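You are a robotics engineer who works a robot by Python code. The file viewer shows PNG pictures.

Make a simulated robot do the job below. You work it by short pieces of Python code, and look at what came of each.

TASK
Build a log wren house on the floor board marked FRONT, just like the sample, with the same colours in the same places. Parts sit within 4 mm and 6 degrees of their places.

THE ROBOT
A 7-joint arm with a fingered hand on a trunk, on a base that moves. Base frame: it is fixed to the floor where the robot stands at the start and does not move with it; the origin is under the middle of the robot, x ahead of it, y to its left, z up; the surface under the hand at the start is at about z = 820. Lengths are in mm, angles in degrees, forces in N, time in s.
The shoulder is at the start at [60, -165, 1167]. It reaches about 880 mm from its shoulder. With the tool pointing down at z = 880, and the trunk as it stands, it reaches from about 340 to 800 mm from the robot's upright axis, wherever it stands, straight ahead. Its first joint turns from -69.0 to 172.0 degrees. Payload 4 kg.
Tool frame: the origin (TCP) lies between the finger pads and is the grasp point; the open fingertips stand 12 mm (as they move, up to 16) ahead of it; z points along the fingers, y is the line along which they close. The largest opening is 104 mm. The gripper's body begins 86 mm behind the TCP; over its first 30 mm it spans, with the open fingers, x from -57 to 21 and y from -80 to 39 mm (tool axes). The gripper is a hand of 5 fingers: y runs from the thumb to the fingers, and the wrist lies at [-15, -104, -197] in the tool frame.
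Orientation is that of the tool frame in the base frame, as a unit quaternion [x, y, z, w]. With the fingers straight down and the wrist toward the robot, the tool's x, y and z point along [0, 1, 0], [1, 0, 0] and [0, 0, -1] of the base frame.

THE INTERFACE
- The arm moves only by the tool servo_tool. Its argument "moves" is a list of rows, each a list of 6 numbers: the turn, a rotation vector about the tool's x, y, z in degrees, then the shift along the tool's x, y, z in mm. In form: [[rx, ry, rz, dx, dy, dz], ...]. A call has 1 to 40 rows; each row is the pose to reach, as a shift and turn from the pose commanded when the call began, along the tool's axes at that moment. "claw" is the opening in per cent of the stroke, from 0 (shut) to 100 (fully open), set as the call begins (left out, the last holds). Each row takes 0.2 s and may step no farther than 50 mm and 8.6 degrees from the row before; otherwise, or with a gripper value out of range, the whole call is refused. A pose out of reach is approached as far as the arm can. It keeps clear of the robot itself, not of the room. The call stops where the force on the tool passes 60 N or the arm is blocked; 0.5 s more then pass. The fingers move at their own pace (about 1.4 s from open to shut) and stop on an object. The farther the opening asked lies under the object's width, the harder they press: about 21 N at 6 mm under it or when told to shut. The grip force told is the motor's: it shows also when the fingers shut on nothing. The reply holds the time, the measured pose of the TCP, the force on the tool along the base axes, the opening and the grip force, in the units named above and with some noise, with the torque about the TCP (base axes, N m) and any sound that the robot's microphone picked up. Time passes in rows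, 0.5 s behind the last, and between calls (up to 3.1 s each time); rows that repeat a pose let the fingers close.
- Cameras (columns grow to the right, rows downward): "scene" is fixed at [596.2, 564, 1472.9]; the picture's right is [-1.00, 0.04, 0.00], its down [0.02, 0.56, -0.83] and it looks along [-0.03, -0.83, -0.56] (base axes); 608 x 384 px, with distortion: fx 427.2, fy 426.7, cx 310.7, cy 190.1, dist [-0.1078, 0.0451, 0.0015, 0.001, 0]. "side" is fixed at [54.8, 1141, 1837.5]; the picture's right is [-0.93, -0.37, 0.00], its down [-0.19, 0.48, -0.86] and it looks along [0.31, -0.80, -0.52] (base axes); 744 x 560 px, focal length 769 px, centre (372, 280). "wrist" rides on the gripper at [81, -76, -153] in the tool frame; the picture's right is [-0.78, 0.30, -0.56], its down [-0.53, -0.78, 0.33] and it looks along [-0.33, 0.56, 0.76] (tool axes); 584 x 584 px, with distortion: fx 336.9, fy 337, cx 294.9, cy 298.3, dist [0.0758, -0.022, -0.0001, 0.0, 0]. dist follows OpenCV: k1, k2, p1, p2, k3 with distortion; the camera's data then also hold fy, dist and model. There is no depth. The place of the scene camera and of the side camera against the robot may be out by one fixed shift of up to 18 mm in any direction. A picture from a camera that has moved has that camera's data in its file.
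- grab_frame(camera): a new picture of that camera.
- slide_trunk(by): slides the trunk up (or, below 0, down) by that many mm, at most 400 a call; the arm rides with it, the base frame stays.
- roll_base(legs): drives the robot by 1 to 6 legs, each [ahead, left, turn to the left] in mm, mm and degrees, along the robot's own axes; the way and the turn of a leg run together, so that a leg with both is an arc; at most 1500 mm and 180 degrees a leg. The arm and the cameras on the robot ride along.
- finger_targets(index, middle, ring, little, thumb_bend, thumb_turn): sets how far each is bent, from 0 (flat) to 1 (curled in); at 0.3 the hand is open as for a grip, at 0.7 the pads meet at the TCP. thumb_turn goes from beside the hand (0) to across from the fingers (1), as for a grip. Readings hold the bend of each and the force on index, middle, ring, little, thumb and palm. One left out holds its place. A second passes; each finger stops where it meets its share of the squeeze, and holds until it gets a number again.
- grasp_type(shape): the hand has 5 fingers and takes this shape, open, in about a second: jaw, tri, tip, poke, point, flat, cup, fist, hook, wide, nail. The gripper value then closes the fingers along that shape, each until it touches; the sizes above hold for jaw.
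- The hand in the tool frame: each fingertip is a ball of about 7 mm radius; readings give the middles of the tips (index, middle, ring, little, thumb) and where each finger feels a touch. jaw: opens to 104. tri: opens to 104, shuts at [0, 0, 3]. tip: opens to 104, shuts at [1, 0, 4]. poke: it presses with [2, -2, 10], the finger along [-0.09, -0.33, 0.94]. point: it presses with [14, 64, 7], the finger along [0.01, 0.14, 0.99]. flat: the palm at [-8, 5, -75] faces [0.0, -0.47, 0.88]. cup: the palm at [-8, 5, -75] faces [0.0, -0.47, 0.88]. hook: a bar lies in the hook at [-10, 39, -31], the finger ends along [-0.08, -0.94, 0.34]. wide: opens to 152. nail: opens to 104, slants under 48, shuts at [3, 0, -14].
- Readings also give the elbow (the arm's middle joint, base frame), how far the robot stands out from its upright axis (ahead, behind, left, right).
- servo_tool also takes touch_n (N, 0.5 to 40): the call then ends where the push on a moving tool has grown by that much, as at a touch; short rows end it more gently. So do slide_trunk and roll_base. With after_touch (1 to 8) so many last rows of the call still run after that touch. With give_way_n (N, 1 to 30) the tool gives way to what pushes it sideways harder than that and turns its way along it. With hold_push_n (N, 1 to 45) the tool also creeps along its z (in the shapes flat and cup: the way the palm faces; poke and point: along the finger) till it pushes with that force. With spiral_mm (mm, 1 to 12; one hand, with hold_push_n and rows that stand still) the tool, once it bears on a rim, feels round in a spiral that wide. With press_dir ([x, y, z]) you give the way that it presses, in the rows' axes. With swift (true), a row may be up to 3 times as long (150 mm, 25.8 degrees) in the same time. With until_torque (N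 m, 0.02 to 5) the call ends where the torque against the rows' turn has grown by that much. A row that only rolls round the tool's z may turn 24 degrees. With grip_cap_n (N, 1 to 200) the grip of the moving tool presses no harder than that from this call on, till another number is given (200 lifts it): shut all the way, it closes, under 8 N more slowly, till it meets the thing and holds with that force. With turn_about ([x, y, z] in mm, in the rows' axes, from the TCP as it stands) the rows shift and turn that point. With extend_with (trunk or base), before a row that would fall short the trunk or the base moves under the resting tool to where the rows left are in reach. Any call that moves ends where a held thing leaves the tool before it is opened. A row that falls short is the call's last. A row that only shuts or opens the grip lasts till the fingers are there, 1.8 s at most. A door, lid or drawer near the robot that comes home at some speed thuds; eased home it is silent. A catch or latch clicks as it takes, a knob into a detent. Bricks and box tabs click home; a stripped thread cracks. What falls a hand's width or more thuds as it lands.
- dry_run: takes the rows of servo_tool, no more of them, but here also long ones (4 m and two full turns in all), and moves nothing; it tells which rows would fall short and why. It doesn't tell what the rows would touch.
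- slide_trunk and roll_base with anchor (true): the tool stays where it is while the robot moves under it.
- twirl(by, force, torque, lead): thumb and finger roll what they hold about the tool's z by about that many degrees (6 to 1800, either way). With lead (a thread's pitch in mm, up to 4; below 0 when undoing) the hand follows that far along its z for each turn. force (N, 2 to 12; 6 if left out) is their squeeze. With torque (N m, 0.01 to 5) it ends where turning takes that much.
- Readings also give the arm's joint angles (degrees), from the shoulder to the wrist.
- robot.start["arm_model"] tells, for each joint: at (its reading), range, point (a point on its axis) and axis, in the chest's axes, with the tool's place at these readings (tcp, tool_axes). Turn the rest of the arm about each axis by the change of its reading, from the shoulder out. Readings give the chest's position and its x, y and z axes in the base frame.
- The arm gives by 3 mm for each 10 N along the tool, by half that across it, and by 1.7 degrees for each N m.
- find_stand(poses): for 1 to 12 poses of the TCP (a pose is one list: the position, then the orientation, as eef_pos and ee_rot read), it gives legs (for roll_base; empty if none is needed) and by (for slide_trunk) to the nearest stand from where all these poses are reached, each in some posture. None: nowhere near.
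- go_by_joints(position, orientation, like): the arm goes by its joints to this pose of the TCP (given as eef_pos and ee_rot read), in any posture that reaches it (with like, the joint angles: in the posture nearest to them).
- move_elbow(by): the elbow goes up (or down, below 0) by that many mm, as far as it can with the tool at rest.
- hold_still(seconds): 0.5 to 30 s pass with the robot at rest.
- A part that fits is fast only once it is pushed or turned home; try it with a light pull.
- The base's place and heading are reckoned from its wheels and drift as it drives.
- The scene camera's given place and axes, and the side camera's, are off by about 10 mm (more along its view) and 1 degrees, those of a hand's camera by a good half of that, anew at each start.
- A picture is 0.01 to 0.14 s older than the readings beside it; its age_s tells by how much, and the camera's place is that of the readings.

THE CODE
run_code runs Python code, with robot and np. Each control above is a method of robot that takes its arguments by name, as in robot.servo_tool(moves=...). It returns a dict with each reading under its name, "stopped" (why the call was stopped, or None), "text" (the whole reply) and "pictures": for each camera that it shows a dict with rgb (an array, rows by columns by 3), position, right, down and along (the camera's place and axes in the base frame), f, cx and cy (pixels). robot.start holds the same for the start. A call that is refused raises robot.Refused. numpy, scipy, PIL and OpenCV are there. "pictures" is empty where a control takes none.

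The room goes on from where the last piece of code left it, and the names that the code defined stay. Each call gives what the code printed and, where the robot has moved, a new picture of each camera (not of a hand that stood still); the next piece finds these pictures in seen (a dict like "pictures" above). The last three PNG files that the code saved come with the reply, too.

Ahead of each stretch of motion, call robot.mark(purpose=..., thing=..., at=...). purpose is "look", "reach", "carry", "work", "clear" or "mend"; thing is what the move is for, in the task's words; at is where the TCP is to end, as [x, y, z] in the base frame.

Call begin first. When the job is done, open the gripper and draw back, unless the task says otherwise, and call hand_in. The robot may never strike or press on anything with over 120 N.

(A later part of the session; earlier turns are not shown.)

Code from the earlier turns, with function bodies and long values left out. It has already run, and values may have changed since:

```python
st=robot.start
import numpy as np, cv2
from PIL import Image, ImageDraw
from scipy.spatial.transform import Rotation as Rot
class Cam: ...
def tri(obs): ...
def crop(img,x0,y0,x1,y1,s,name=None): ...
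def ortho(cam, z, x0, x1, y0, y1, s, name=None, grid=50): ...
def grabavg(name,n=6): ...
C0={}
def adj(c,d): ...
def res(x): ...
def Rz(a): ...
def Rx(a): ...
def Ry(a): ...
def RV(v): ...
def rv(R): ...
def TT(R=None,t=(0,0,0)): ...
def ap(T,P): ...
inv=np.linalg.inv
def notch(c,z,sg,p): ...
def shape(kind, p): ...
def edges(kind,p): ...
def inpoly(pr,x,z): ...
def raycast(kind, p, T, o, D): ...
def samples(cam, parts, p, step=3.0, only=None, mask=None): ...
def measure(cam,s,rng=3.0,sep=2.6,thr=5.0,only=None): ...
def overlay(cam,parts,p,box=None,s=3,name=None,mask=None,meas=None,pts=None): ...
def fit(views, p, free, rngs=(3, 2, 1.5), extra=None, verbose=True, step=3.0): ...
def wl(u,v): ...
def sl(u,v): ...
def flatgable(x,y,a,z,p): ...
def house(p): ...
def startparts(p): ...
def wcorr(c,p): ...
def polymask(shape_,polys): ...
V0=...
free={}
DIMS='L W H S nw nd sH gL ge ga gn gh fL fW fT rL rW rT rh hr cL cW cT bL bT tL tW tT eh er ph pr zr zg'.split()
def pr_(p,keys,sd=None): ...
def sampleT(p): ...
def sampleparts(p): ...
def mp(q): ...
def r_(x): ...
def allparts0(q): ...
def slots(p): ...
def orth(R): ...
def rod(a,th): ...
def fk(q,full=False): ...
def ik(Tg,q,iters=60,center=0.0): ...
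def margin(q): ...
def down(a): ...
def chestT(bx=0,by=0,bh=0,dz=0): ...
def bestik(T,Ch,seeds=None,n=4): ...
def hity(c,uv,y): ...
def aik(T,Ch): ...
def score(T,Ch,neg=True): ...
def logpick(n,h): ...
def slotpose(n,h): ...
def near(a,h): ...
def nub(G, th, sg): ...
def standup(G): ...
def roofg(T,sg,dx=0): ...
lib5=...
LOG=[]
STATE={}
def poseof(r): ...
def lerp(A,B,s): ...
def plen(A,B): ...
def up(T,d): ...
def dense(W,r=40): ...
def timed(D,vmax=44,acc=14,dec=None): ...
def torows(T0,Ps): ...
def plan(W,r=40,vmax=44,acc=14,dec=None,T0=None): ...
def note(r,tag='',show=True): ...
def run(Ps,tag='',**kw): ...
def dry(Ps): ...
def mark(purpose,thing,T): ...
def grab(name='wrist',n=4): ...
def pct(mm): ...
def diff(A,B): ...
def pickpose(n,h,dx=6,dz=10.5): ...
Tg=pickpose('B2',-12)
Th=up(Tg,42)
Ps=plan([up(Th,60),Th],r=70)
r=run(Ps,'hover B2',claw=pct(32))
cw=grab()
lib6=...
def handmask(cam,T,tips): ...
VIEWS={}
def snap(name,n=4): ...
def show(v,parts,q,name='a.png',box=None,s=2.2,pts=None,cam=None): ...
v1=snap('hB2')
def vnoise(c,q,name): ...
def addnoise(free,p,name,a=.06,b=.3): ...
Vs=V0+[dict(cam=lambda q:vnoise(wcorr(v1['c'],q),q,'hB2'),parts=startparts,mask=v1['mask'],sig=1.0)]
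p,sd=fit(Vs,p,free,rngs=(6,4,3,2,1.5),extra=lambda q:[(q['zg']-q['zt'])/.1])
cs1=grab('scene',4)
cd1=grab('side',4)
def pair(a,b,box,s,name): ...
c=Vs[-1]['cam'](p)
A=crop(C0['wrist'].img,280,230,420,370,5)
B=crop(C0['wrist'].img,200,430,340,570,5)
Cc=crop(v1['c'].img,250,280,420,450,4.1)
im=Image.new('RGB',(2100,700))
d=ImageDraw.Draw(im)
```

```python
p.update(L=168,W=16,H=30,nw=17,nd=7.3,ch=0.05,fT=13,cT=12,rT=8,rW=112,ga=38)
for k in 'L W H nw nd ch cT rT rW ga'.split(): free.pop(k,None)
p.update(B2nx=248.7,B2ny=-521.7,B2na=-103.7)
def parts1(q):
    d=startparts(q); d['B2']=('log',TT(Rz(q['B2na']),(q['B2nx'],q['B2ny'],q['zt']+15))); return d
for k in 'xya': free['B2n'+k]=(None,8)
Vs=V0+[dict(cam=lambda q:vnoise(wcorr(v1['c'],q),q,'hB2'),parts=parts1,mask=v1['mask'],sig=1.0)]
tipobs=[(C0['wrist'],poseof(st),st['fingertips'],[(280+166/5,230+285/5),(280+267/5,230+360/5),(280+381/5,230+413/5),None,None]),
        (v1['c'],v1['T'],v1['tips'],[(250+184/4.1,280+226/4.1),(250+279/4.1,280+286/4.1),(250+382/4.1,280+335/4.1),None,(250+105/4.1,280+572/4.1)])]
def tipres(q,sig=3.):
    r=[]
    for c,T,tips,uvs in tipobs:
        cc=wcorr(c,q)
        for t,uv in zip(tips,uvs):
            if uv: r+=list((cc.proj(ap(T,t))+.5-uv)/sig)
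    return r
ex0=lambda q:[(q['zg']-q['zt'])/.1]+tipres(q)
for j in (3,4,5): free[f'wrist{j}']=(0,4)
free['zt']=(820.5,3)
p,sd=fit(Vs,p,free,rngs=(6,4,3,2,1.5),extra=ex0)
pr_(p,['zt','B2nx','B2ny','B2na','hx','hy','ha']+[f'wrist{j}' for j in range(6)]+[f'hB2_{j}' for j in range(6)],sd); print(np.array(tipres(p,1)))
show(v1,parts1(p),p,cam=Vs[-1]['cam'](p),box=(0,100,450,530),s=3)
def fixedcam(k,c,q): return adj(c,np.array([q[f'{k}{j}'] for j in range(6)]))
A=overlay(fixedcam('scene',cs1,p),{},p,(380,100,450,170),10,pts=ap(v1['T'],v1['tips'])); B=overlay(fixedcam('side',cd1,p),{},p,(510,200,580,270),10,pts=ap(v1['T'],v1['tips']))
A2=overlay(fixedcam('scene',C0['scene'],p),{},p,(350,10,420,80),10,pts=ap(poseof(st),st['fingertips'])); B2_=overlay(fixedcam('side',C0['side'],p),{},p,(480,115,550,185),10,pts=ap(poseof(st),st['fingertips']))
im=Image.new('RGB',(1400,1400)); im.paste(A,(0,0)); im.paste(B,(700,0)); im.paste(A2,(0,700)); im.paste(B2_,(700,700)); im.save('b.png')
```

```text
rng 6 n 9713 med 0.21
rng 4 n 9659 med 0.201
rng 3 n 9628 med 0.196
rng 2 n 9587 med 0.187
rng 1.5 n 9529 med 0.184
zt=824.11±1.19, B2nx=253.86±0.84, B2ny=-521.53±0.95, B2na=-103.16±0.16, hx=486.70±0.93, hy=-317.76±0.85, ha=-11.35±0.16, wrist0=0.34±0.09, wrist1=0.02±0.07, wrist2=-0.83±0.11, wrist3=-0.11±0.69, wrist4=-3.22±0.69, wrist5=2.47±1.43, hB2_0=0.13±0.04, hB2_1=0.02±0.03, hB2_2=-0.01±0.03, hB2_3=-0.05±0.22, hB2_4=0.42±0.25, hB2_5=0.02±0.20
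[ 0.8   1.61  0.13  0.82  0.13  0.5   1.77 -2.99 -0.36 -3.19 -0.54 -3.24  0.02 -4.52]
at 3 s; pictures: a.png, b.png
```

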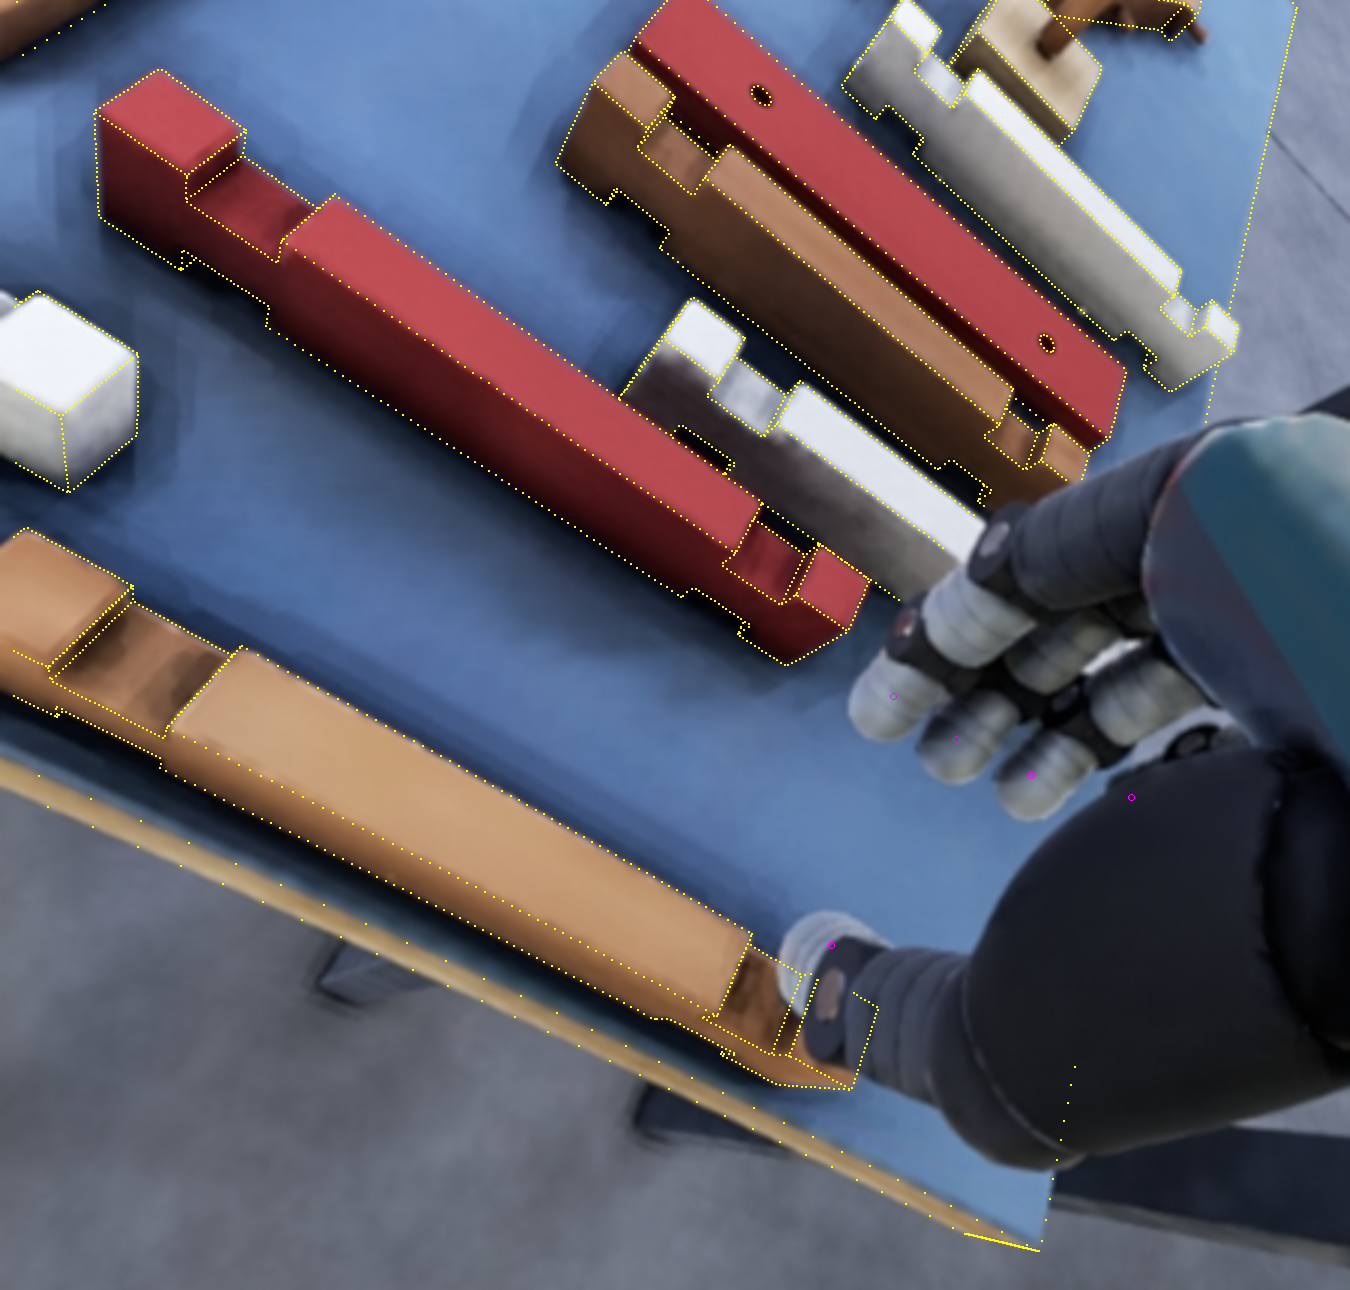

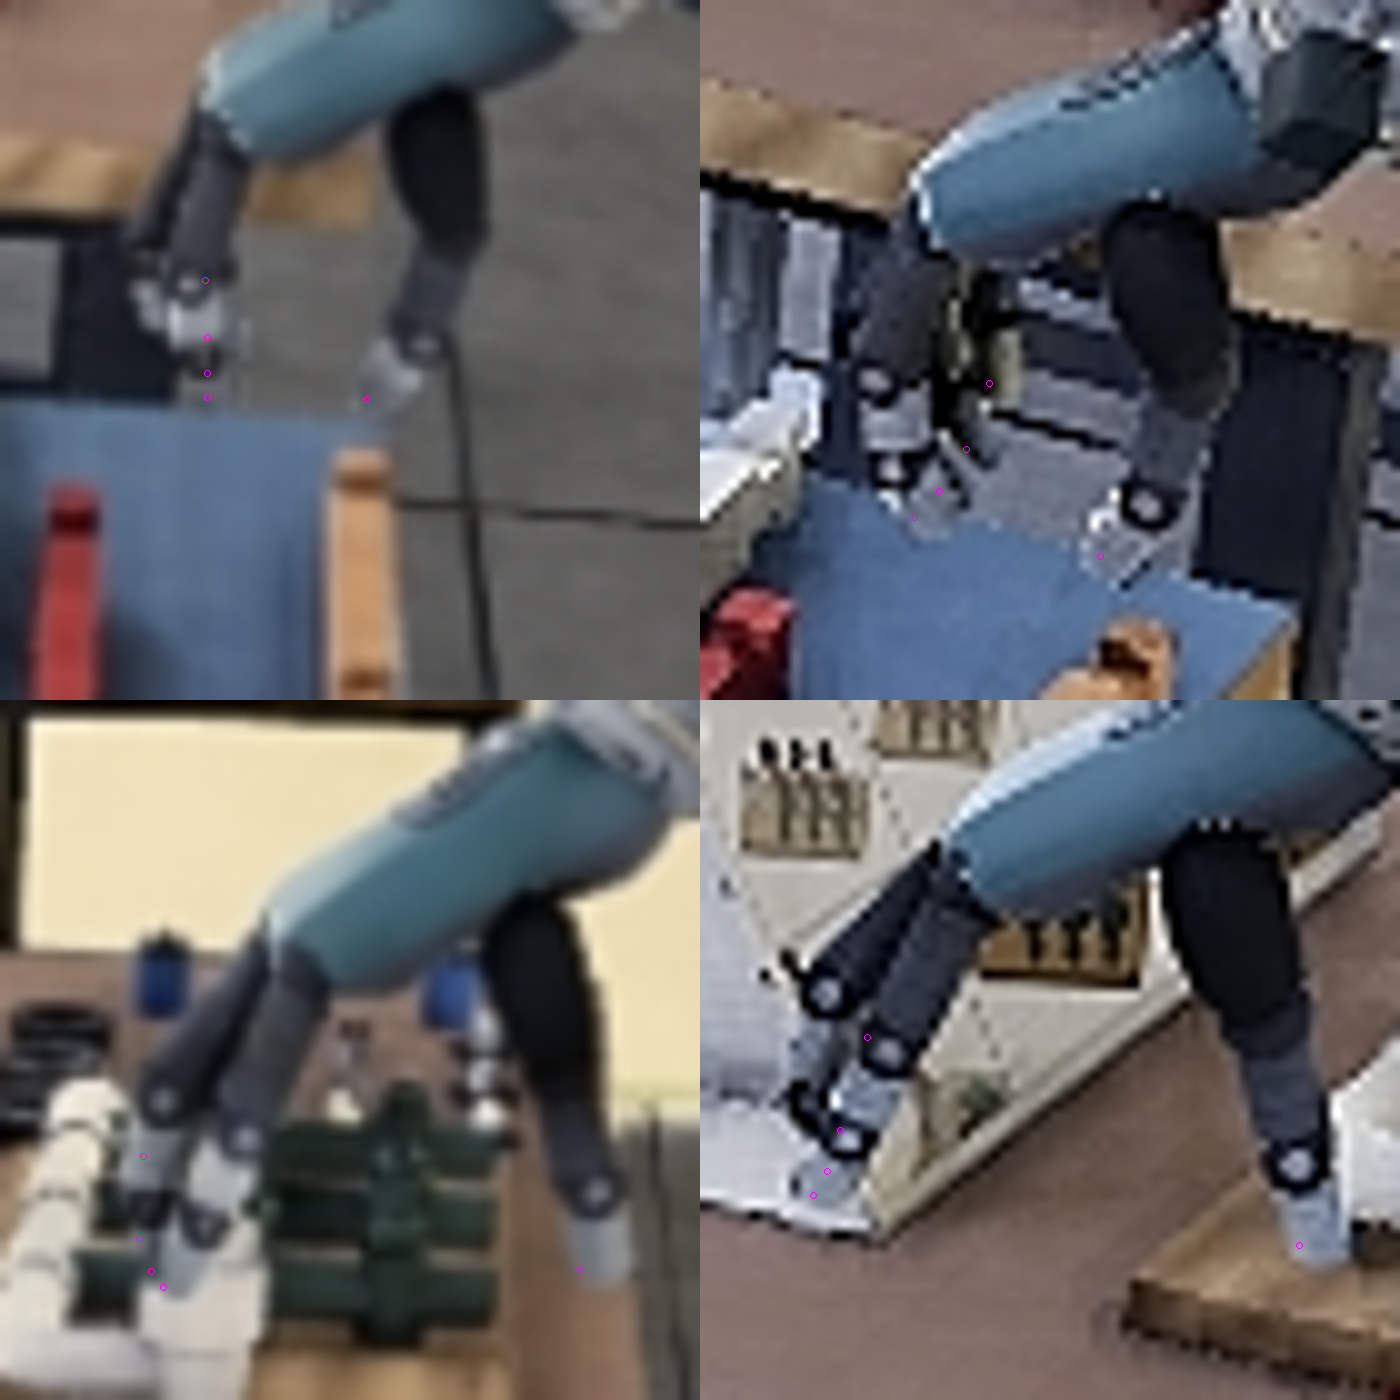

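```python
lib6=lib6.replace("t=tips[4]; mid=np.array([t[0],t[1]*.8-10,t[2]-32])","t=tips[4]+[0,-2,0]; mid=np.array([t[0]+2,t[1]*.8-26,t[2]-42])").replace("hull(disc(t,10)+disc(mid,13)); hull(disc(mid,14)+disc(mid+[0,4,-22],21)+[(420,345),(455,350),(455,470)])","hull(disc(t,11)+disc(mid,13)); hull(disc(mid,15)+disc(mid+[0,3,-18],21)+[(420,345),(455,350),(455,470)])").replace("VIEWS={}","")
exec(lib6); open('lib6.py','w').write(lib6)
B2old=[p['B2'+k] for k in 'xya']
Tg=TT(down(p['B2na']+90),(p['B2nx']+1.5,p['B2ny'],p['zt']+15+9))@TT(None,(6,0,0)); Th=up(Tg,30)
mark('reach','brown log',Tg)
r=run(plan([Th]),'hover B2 b'); print(diff(STATE['T'],Th))
v2=snap('hB2b')
Vs.append(dict(cam=lambda q:vnoise(wcorr(v2['c'],q),q,'hB2b'),parts=parts1,mask=v2['mask'])); addnoise(free,p,'hB2b')
v1['mask']=handmask(wcorr(v1['c'],p),v1['T'],v1['tips']); Vs[3]['mask']=v1['mask']
p,sd=fit(Vs,p,free,rngs=(5,3,2,1.5),extra=lambda q:[(q['zg']-q['zt'])/.1]+tipres(q,2))
pr_(p,['zt','B2nx','B2ny','B2na','hx','hy','ha']+[f'wrist{j}' for j in range(6)]+[f'hB2b_{j}' for j in range(6)],sd)
show(v2,parts1(p),p,cam=Vs[-1]['cam'](p),s=2.2)
im=v2['c'].img.copy(); im[v2['mask']]=im[v2['mask']]*.6+[100,0,0]; crop(im,200,200,584,584,1.5,'b.png')
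print(inv(STATE['T'])@parts1(p)['B2'][1])
```

```text
[hover B2 b] t=4.2 pos=[258.4, -515.9, 877.1] F=[0.4, -0.5, -0.6] gap=30.1 grip=0.1 ff=[0.0, 0.0, 0.0, 0.1, 0.0, 0.1] q=[64, 128, -98, 121, 79, -21, 14] stop=None
     ["joints allow a turn about the tool's z of: [0.0, 0.0]"]
(array([ 1.68, -0.21, -1.01]), array([-0.18, -0.14, -0.08]))
rng 5 n 11570 med 0.224
rng 3 n 11507 med 0.211
rng 2 n 11428 med 0.204
rng 1.5 n 11327 med 0.2
zt=822.97±1.08, B2nx=255.65±0.67, B2ny=-521.96±0.83, B2na=-103.28±0.14, hx=489.01±0.73, hy=-318.49±0.69, ha=-11.47±0.14, wrist0=0.31±0.08, wrist1=0.06±0.06, wrist2=-0.73±0.10, wrist3=0.10±0.50, wrist4=-3.73±0.54, wrist5=4.40±1.31, hB2b_0=0.04±0.03, hB2b_1=0.03±0.03, hB2b_2=-0.12±0.02, hB2b_3=-0.71±0.20, hB2b_4=-0.17±0.21, hB2b_5=0.15±0.18
[[-1.   -0.   -0.   -6.43]
 [-0.    1.    0.   -1.41]
 [ 0.    0.   -1.   39.14]
 [ 0.    0.    0.    1.  ]]
at 4 s; pictures: scene, wrist, side, a.png, b.png
```

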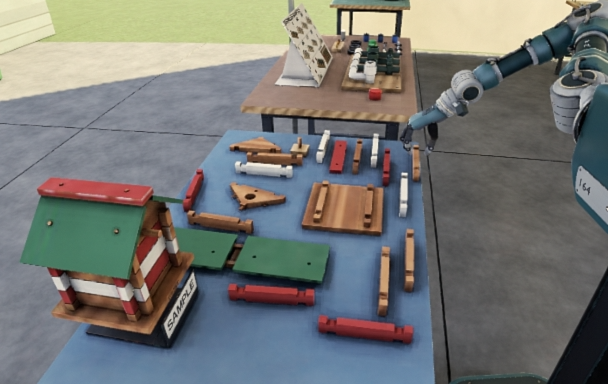

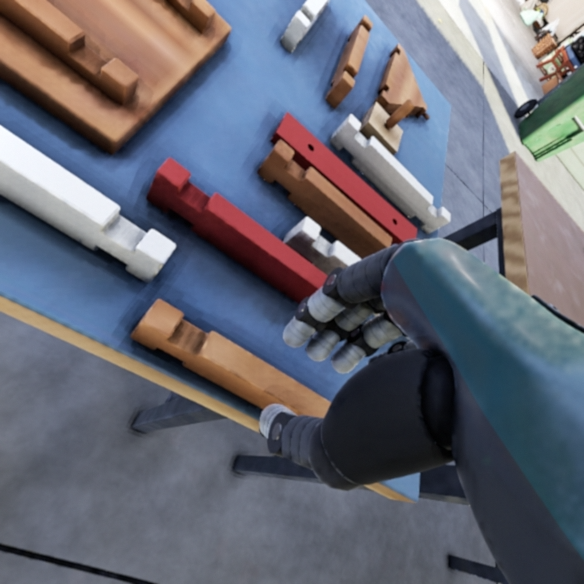

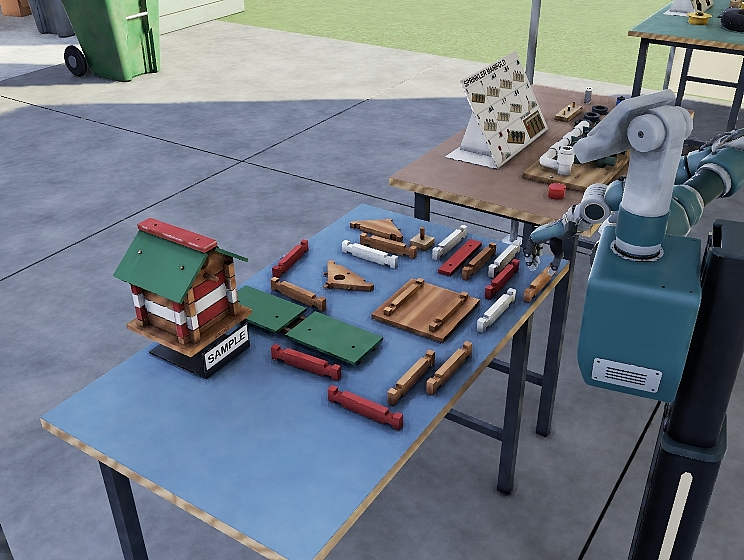

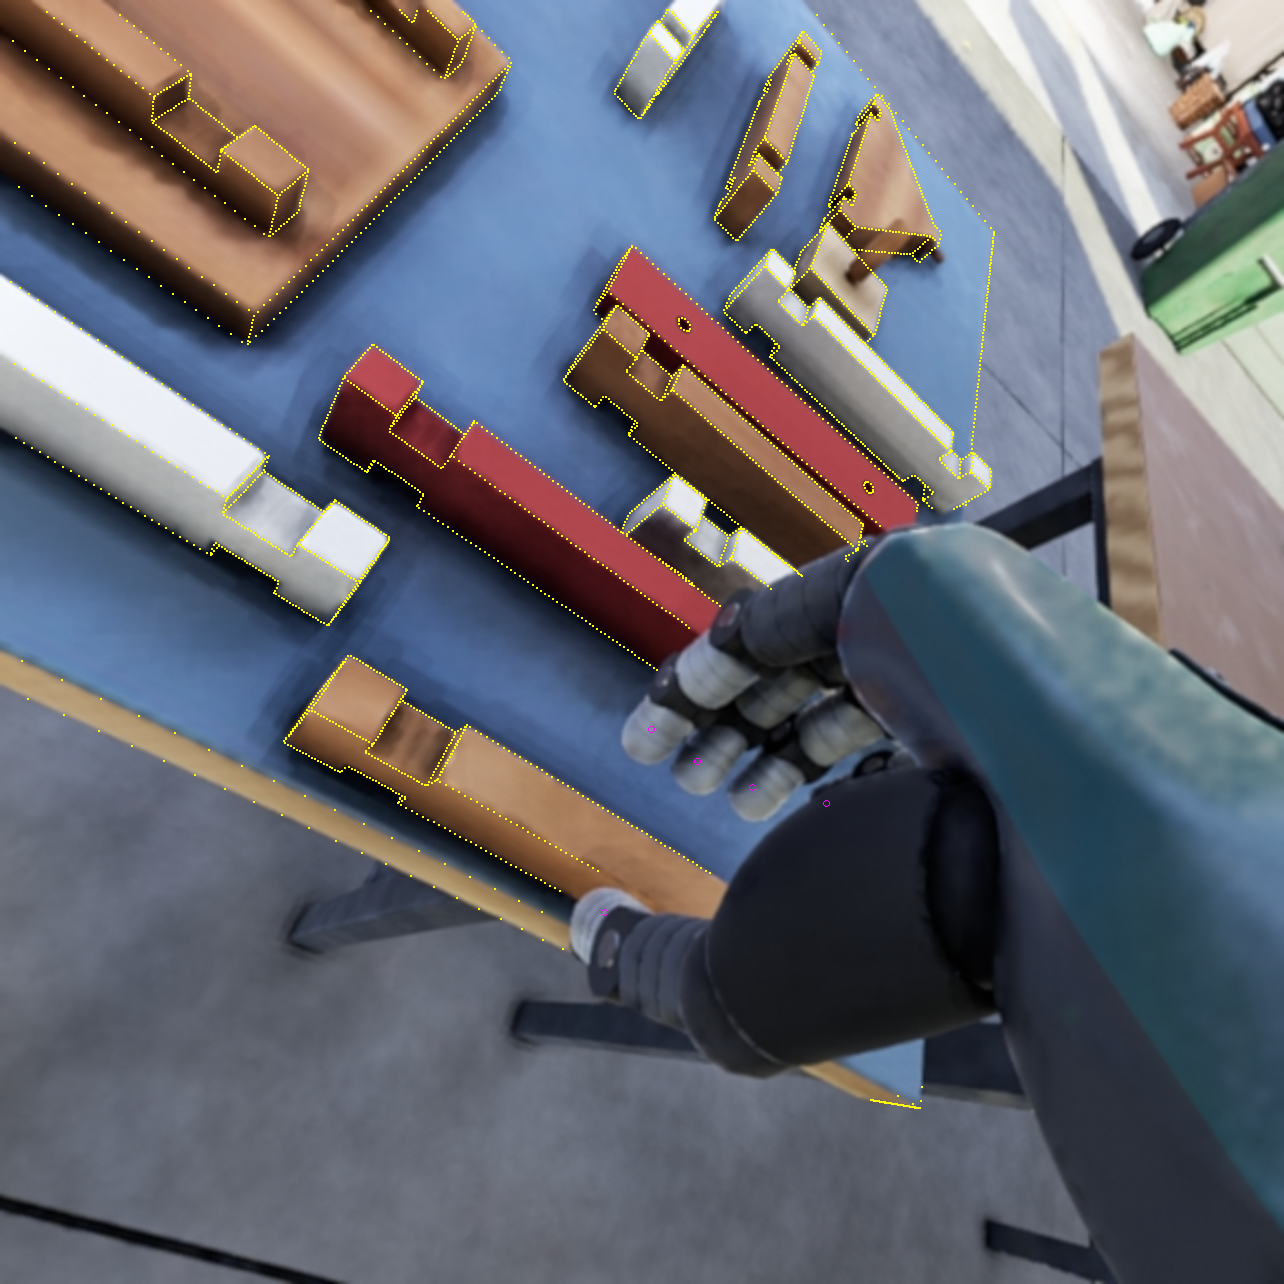

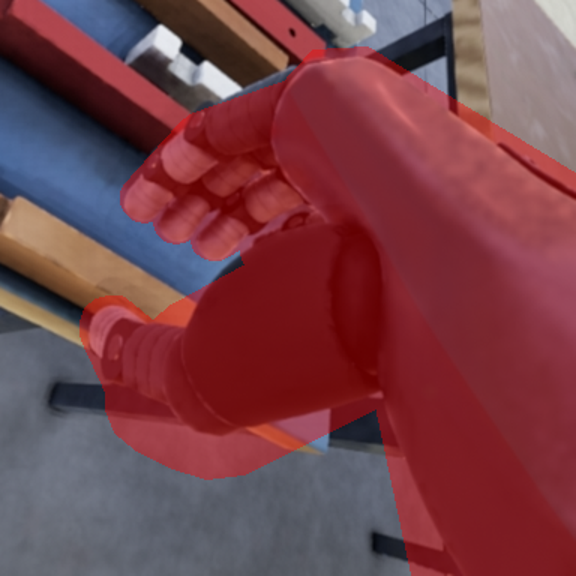

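```python
Th1=up(pickpose('B2',-12),42)
c1=TT(down(-11.4),np.array([268.4,-577.4,892.2])-[-1.77,1.07,0.89]); c1[:3,:3]=RV([-.25,-.06,.17])@v1['T'][:3,:3]
STATE['cmd']=c1@inv(v1['T'])@Th
print('meas-cmd',diff(STATE['T'],STATE['cmd']))
lib7=r'''
def run(Ps,tag='',ref=None,**kw):
    ref=STATE['cmd'] if ref is None else ref
    r=note(robot.servo_tool(moves=torows(ref,Ps),**kw),tag)
    if r['stopped'] or any(k in kw for k in('hold_push_n','give_way_n','spiral_mm')): STATE['cmd']=STATE['T'].copy()
    else:
        STATE['cmd']=STATE['cmd']@inv(ref)@Ps[-1]; print('     meas-cmd',*diff(STATE['T'],STATE['cmd']))
    return r
def plan(W,r=40,vmax=44,acc=14,dec=None,T0=None):
    T0=STATE['cmd'] if T0 is None else T0; return timed(dense([T0]+list(W),r),vmax,acc,dec)
def dry(Ps): return robot.dry_run(moves=torows(STATE['cmd'],Ps))['text']
def grip(claw,tag='grip',n=1,**kw): return run([STATE['cmd']]*n,tag,claw=claw,**kw)
'''
open('lib7.py','w').write(lib7); exec(lib7)
Tg=TT(down(p['B2na']+90),(p['B2nx']+.5,p['B2ny'],p['zt']+15+9.5))@TT(None,(6,0,0))
r=run(plan([Tg],acc=9),'down B2')
r=grip(0,grip_cap_n=12); print(r['text'])
v3=snap('gB2')
show(v3,parts1(p),p,box=(80,200,450,520),s=3.5)
```

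```text
meas-cmd (array([0.08, 0.95, 0.17]), array([ 0.07, -0.08, -0.25]))
[down B2] t=5.7 pos=[257.3, -514.3, 848.7] F=[-0.7, -1.0, 0.0] gap=30.1 grip=0.1 ff=[0.0, 0.0, 0.1, 0.0, 0.0, 0.0] q=[67, 125, -104, 119, 70, -19, 20] stop=None
     ["joints allow a turn about the tool's z of: [140.0, 0.0]"]
     meas-cmd [-0.23  1.82  1.23] [-0.18 -0.14  0.04]
[grip] t=7.1 pos=[257.2, -514.4, 848.6] F=[0.6, 0.4, -0.2] gap=9.5 grip=11.9 ff=[8.1, 2.3, 1.6, 0.0, 11.9, 0.1] q=[67, 125, -104, 119, 70, -19, 20] stop=None
     ['mean force: [0.27, -0.16, 0.2]', 'touch: [[6.0, 9.0, 4.0], [-11.3, 7.7, 3.5], [-26.6, 6.7, 1.2], -, [0.7, -6.6, 2.5]]', "joints allow a turn about the tool's z of: [140.0, 0.0]"]
     meas-cmd [-0.33  1.72  1.13] [-0.18 -0.14  0.04]
clock: 7.1
eef_pos: [257.2, -514.4, 848.6]
ee_rot: [0.784, 0.621, 0.0, 0.002]
ft_force: [0.6, 0.4, -0.2]
mean force: [0.27, -0.16, 0.2]
moment: [-0.01, -0.03, -0.01]
finger_gap: 9.5
finger_force: 11.9
shape: jaw
bend: [0.64, 0.65, 0.67, 0.7, 0.67, 1.0]
finger forces: [8.1, 2.3, 1.6, 0.0, 11.9, 0.1]
fingertips: [[5.5, 14.1, 4.4], [-11.3, 12.9, 3.8], [-27.4, 11.8, 1.2], [-43.0, 9.4, -11.7], [1.8, -12.4, 3.4]]
touch: [[6.0, 9.0, 4.0], [-11.3, 7.7, 3.5], [-26.6, 6.7, 1.2], -, [0.7, -6.6, 2.5]]
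joint angles: [66.7, 124.8, -103.6, 119.4, 70.3, -18.7, 20.3]
elbow: [-107.0, -454.0, 1231.3]
joints allow a turn about the tool's z of: [140.0, 0.0]
trunk travel left (down, up): [-662.0, 248.0]
robot x, y, heading: [-4.1, 0.8, -0.1]
stands out: [309.0, 240.0, 240.0, 581.0]
chest position: [-0.2, -6.0, 1166.6]
chest axes: [[1.0, 0.0, 0.0002], [0.0, 1.0, 0.0042], [-0.0002, -0.0042, 1.0]]
at 7 s; pictures: scene, wrist, side, a.png
```

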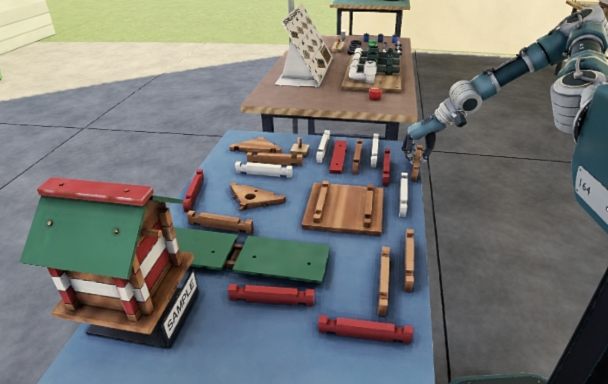

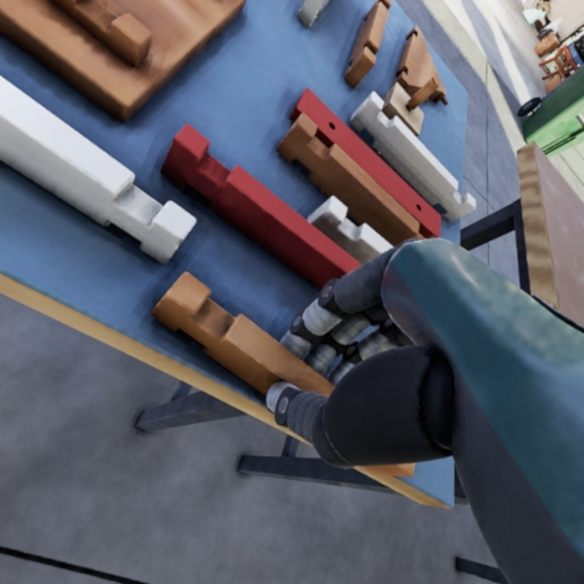

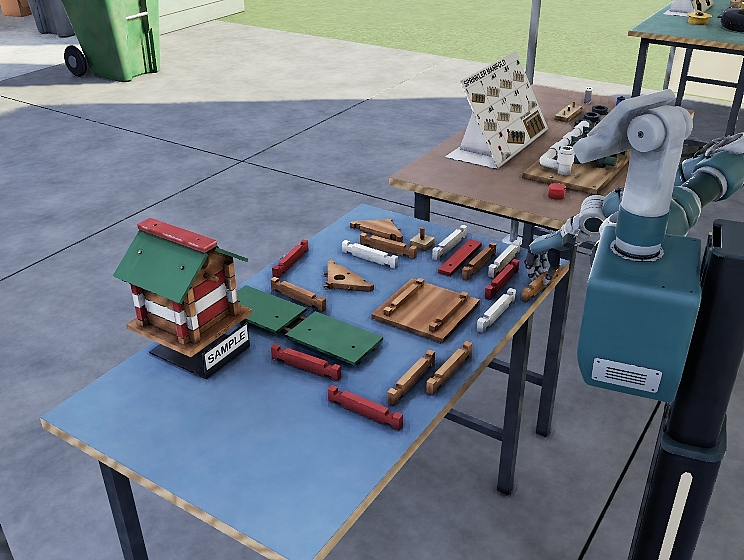

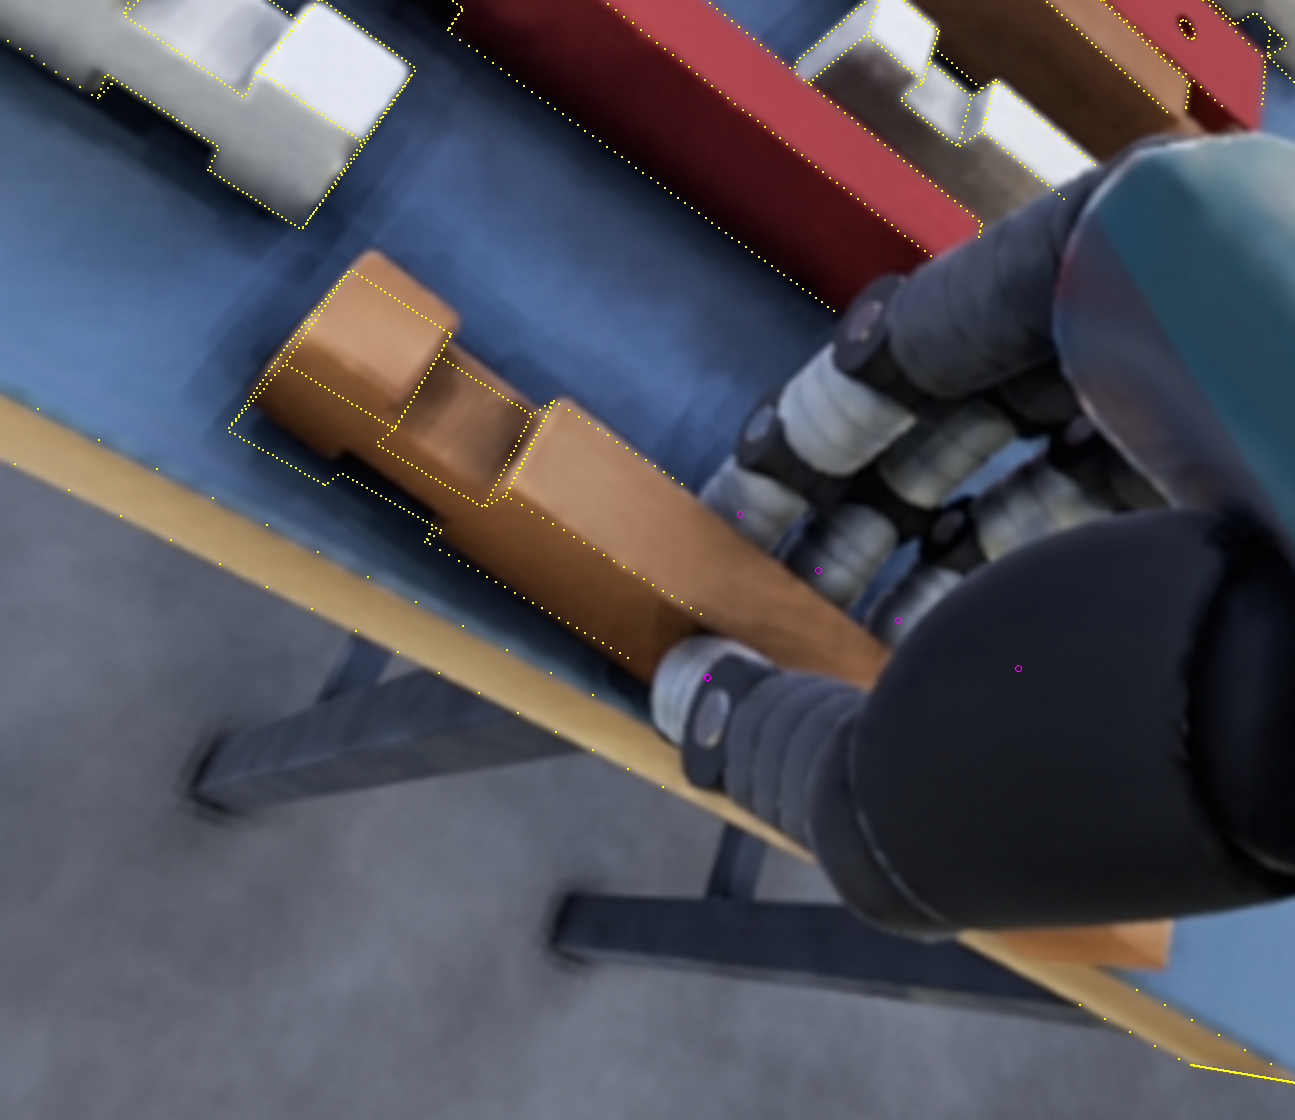

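```python
lib6=lib6.replace("mid=np.array([t[0]+2,t[1]*.8-26,t[2]-42])","mid=np.array([t[0]+2,t[1]*.75-17,t[2]-42])").replace("hull(disc(t,11)+disc(mid,13)); hull(disc(mid,15)+disc(mid+[0,3,-18],21)+[(420,345),(455,350),(455,470)])","hull(disc(t,10)+disc(mid,12)); hull(disc(mid,12)+disc(mid+[-2,2,-16],17.5)+[(352,365),(380,347),(420,340),(455,350),(455,462)])").replace("hull(disc(mid,12.5)+[(400,250),(395,300)])","hull(disc(mid,13)+[(395,244),(395,300)])")
exec(lib6); open('lib6.py','w').write(lib6)
lib8=r'''
RN=np.diag([1.,-1,-1])
def inhand(q,g='g',Rn=RN): return TT(RV([q[g+'0'],q[g+'1'],q[g+'2']])@Rn,[q[g+'3'],q[g+'4'],q[g+'5']])
def sethand(q,Th,g='g',Rn=RN):
    d=np.r_[rv(Th[:3,:3]@Rn.T),Th[:3,3]]
    for j in range(6): q[g+str(j)]=d[j]
XN=inv(v1['T'])@TT(v1['c'].R,v1['c'].t)
def toolof(v): return TT(v['c'].R,v['c'].t)@inv(XN)
def handfit(v,kind,q,others={},rngs=(10,6,4,2.5,1.5),sig=(4,4,6,4,3,3),g='g',Rn=RN,extra=None):
    T=toolof(v); cam=wcorr(v['c'],q)
    V=[dict(cam=lambda q:cam,parts=lambda q:dict(others,held=(kind,T@inhand(q,g,Rn))),mask=v['mask'],only=['held'])]
    return fit(V,q,{g+str(j):(None,sig[j]) for j in range(6)},rngs=rngs,verbose=False,step=2,extra=extra)
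'''
open('lib8.py','w').write(lib8); exec(lib8)
v3['mask']=handmask(wcorr(v3['c'],p),v3['T'],v3['tips'])
print([ (inv(v['T'])@toolof(v))[:3,3].round(2) for v in (v1,v2,v3)],[rv((inv(v['T'])@toolof(v))[:3,:3]) for v in (v1,v2,v3)])
p.update(g0=0,g1=0,g2=4,g3=-7.5,g4=.8,g5=10.5)
p,sd=handfit(v3,'log',p); pr_(p,[f'g{j}' for j in range(6)],sd)
print((toolof(v3)@inhand(p)))
show(v3,{'h':('log',toolof(v3)@inhand(p))},p,box=(120,240,450,500),s=4)
def world(q,gone=(),placed=()):
    d=startparts(q)
    for n in gone: d.pop(n,None)
    Hs=house(q); S=slots(q)
    for n in placed: d[n]=(S[n][0],Hs@S[n][1])
    return d
def slottool(q,n,h,Th,Tslot=None):
    # tool pose that puts the held part (pose Th in the tool) on slot n, tool heading near h
    Tl=house(q)@slots(q)[n][1] if Tslot is None else Tslot
    c=[Tl@TT(Rz(a))@inv(Th) for a in (0,180)]
    return min(c,key=lambda T:np.linalg.norm(rv(T[:3,:3]@down(h).T)))
Tp=slottool(p,'Rt0',78,inhand(p)); Th=up(Tp,30)
A=up(STATE['cmd'],62); B=Th.copy(); B[2,3]=A[2,3]
Ps=plan([A,B,Th],r=[45,30]); print(len(Ps),dry(Ps))
mark('carry','brown log',Tp)
r=run(Ps,'hover Rt0'); v4=snap('hRt0')
W_=world(p,['B2']); W_['h']=('log',toolof(v4)@inhand(p))
show(v4,W_,p,'b.png',s=2.4)
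```

```text
[array([-0.,  0.,  0.]), array([ 0.45, -0.42, -0.84]), array([ 0.5 , -0.73, -0.44])] [array([ 0.,  0., -0.]), array([0.15, 0.05, 0.03]), array([ 0.19,  0.09, -0.07])]
g0=-0.42±0.33, g1=2.29±0.39, g2=4.13±0.17, g3=-7.26±0.19, g4=-0.15±0.26, g5=14.35±0.66
[[   0.3    -0.95   -0.02  254.8 ]
 [   0.95    0.3    -0.04 -520.79]
 [   0.04   -0.01    1.    834.69]
 [   0.      0.      0.      1.  ]]
17 every row is in reach
fingertips at the last pose, as now bent (base frame): [[466.0, -360.0, 893.0], [483.0, -363.0, 893.0], [499.0, -367.0, 897.0], [513.0, -370.0, 911.0], [467.0, -387.0, 894.0]]
[hover Rt0] t=11.8 pos=[470.1, -374.4, 898.2] F=[0.2, 0.4, 0.1] gap=10.2 grip=12.0 ff=[7.4, 2.2, 2.7, 0.0, 12.2, 0.0] q=[76, 78, -85, 86, 124, -72, -84] stop=None
     ['touch: [[5.9, 8.5, 4.0], [-11.3, 7.3, 2.6], [-27.0, 5.8, -0.6], -, [-0.8, -8.3, 2.6]]', "joints allow a turn about the tool's z of: [220.0, -110.0]"]
     meas-cmd [0.74 1.61 1.87] [-0.04 -0.17 -0.23]
at 12 s; pictures: scene, wrist, side, a.png, b.png
```

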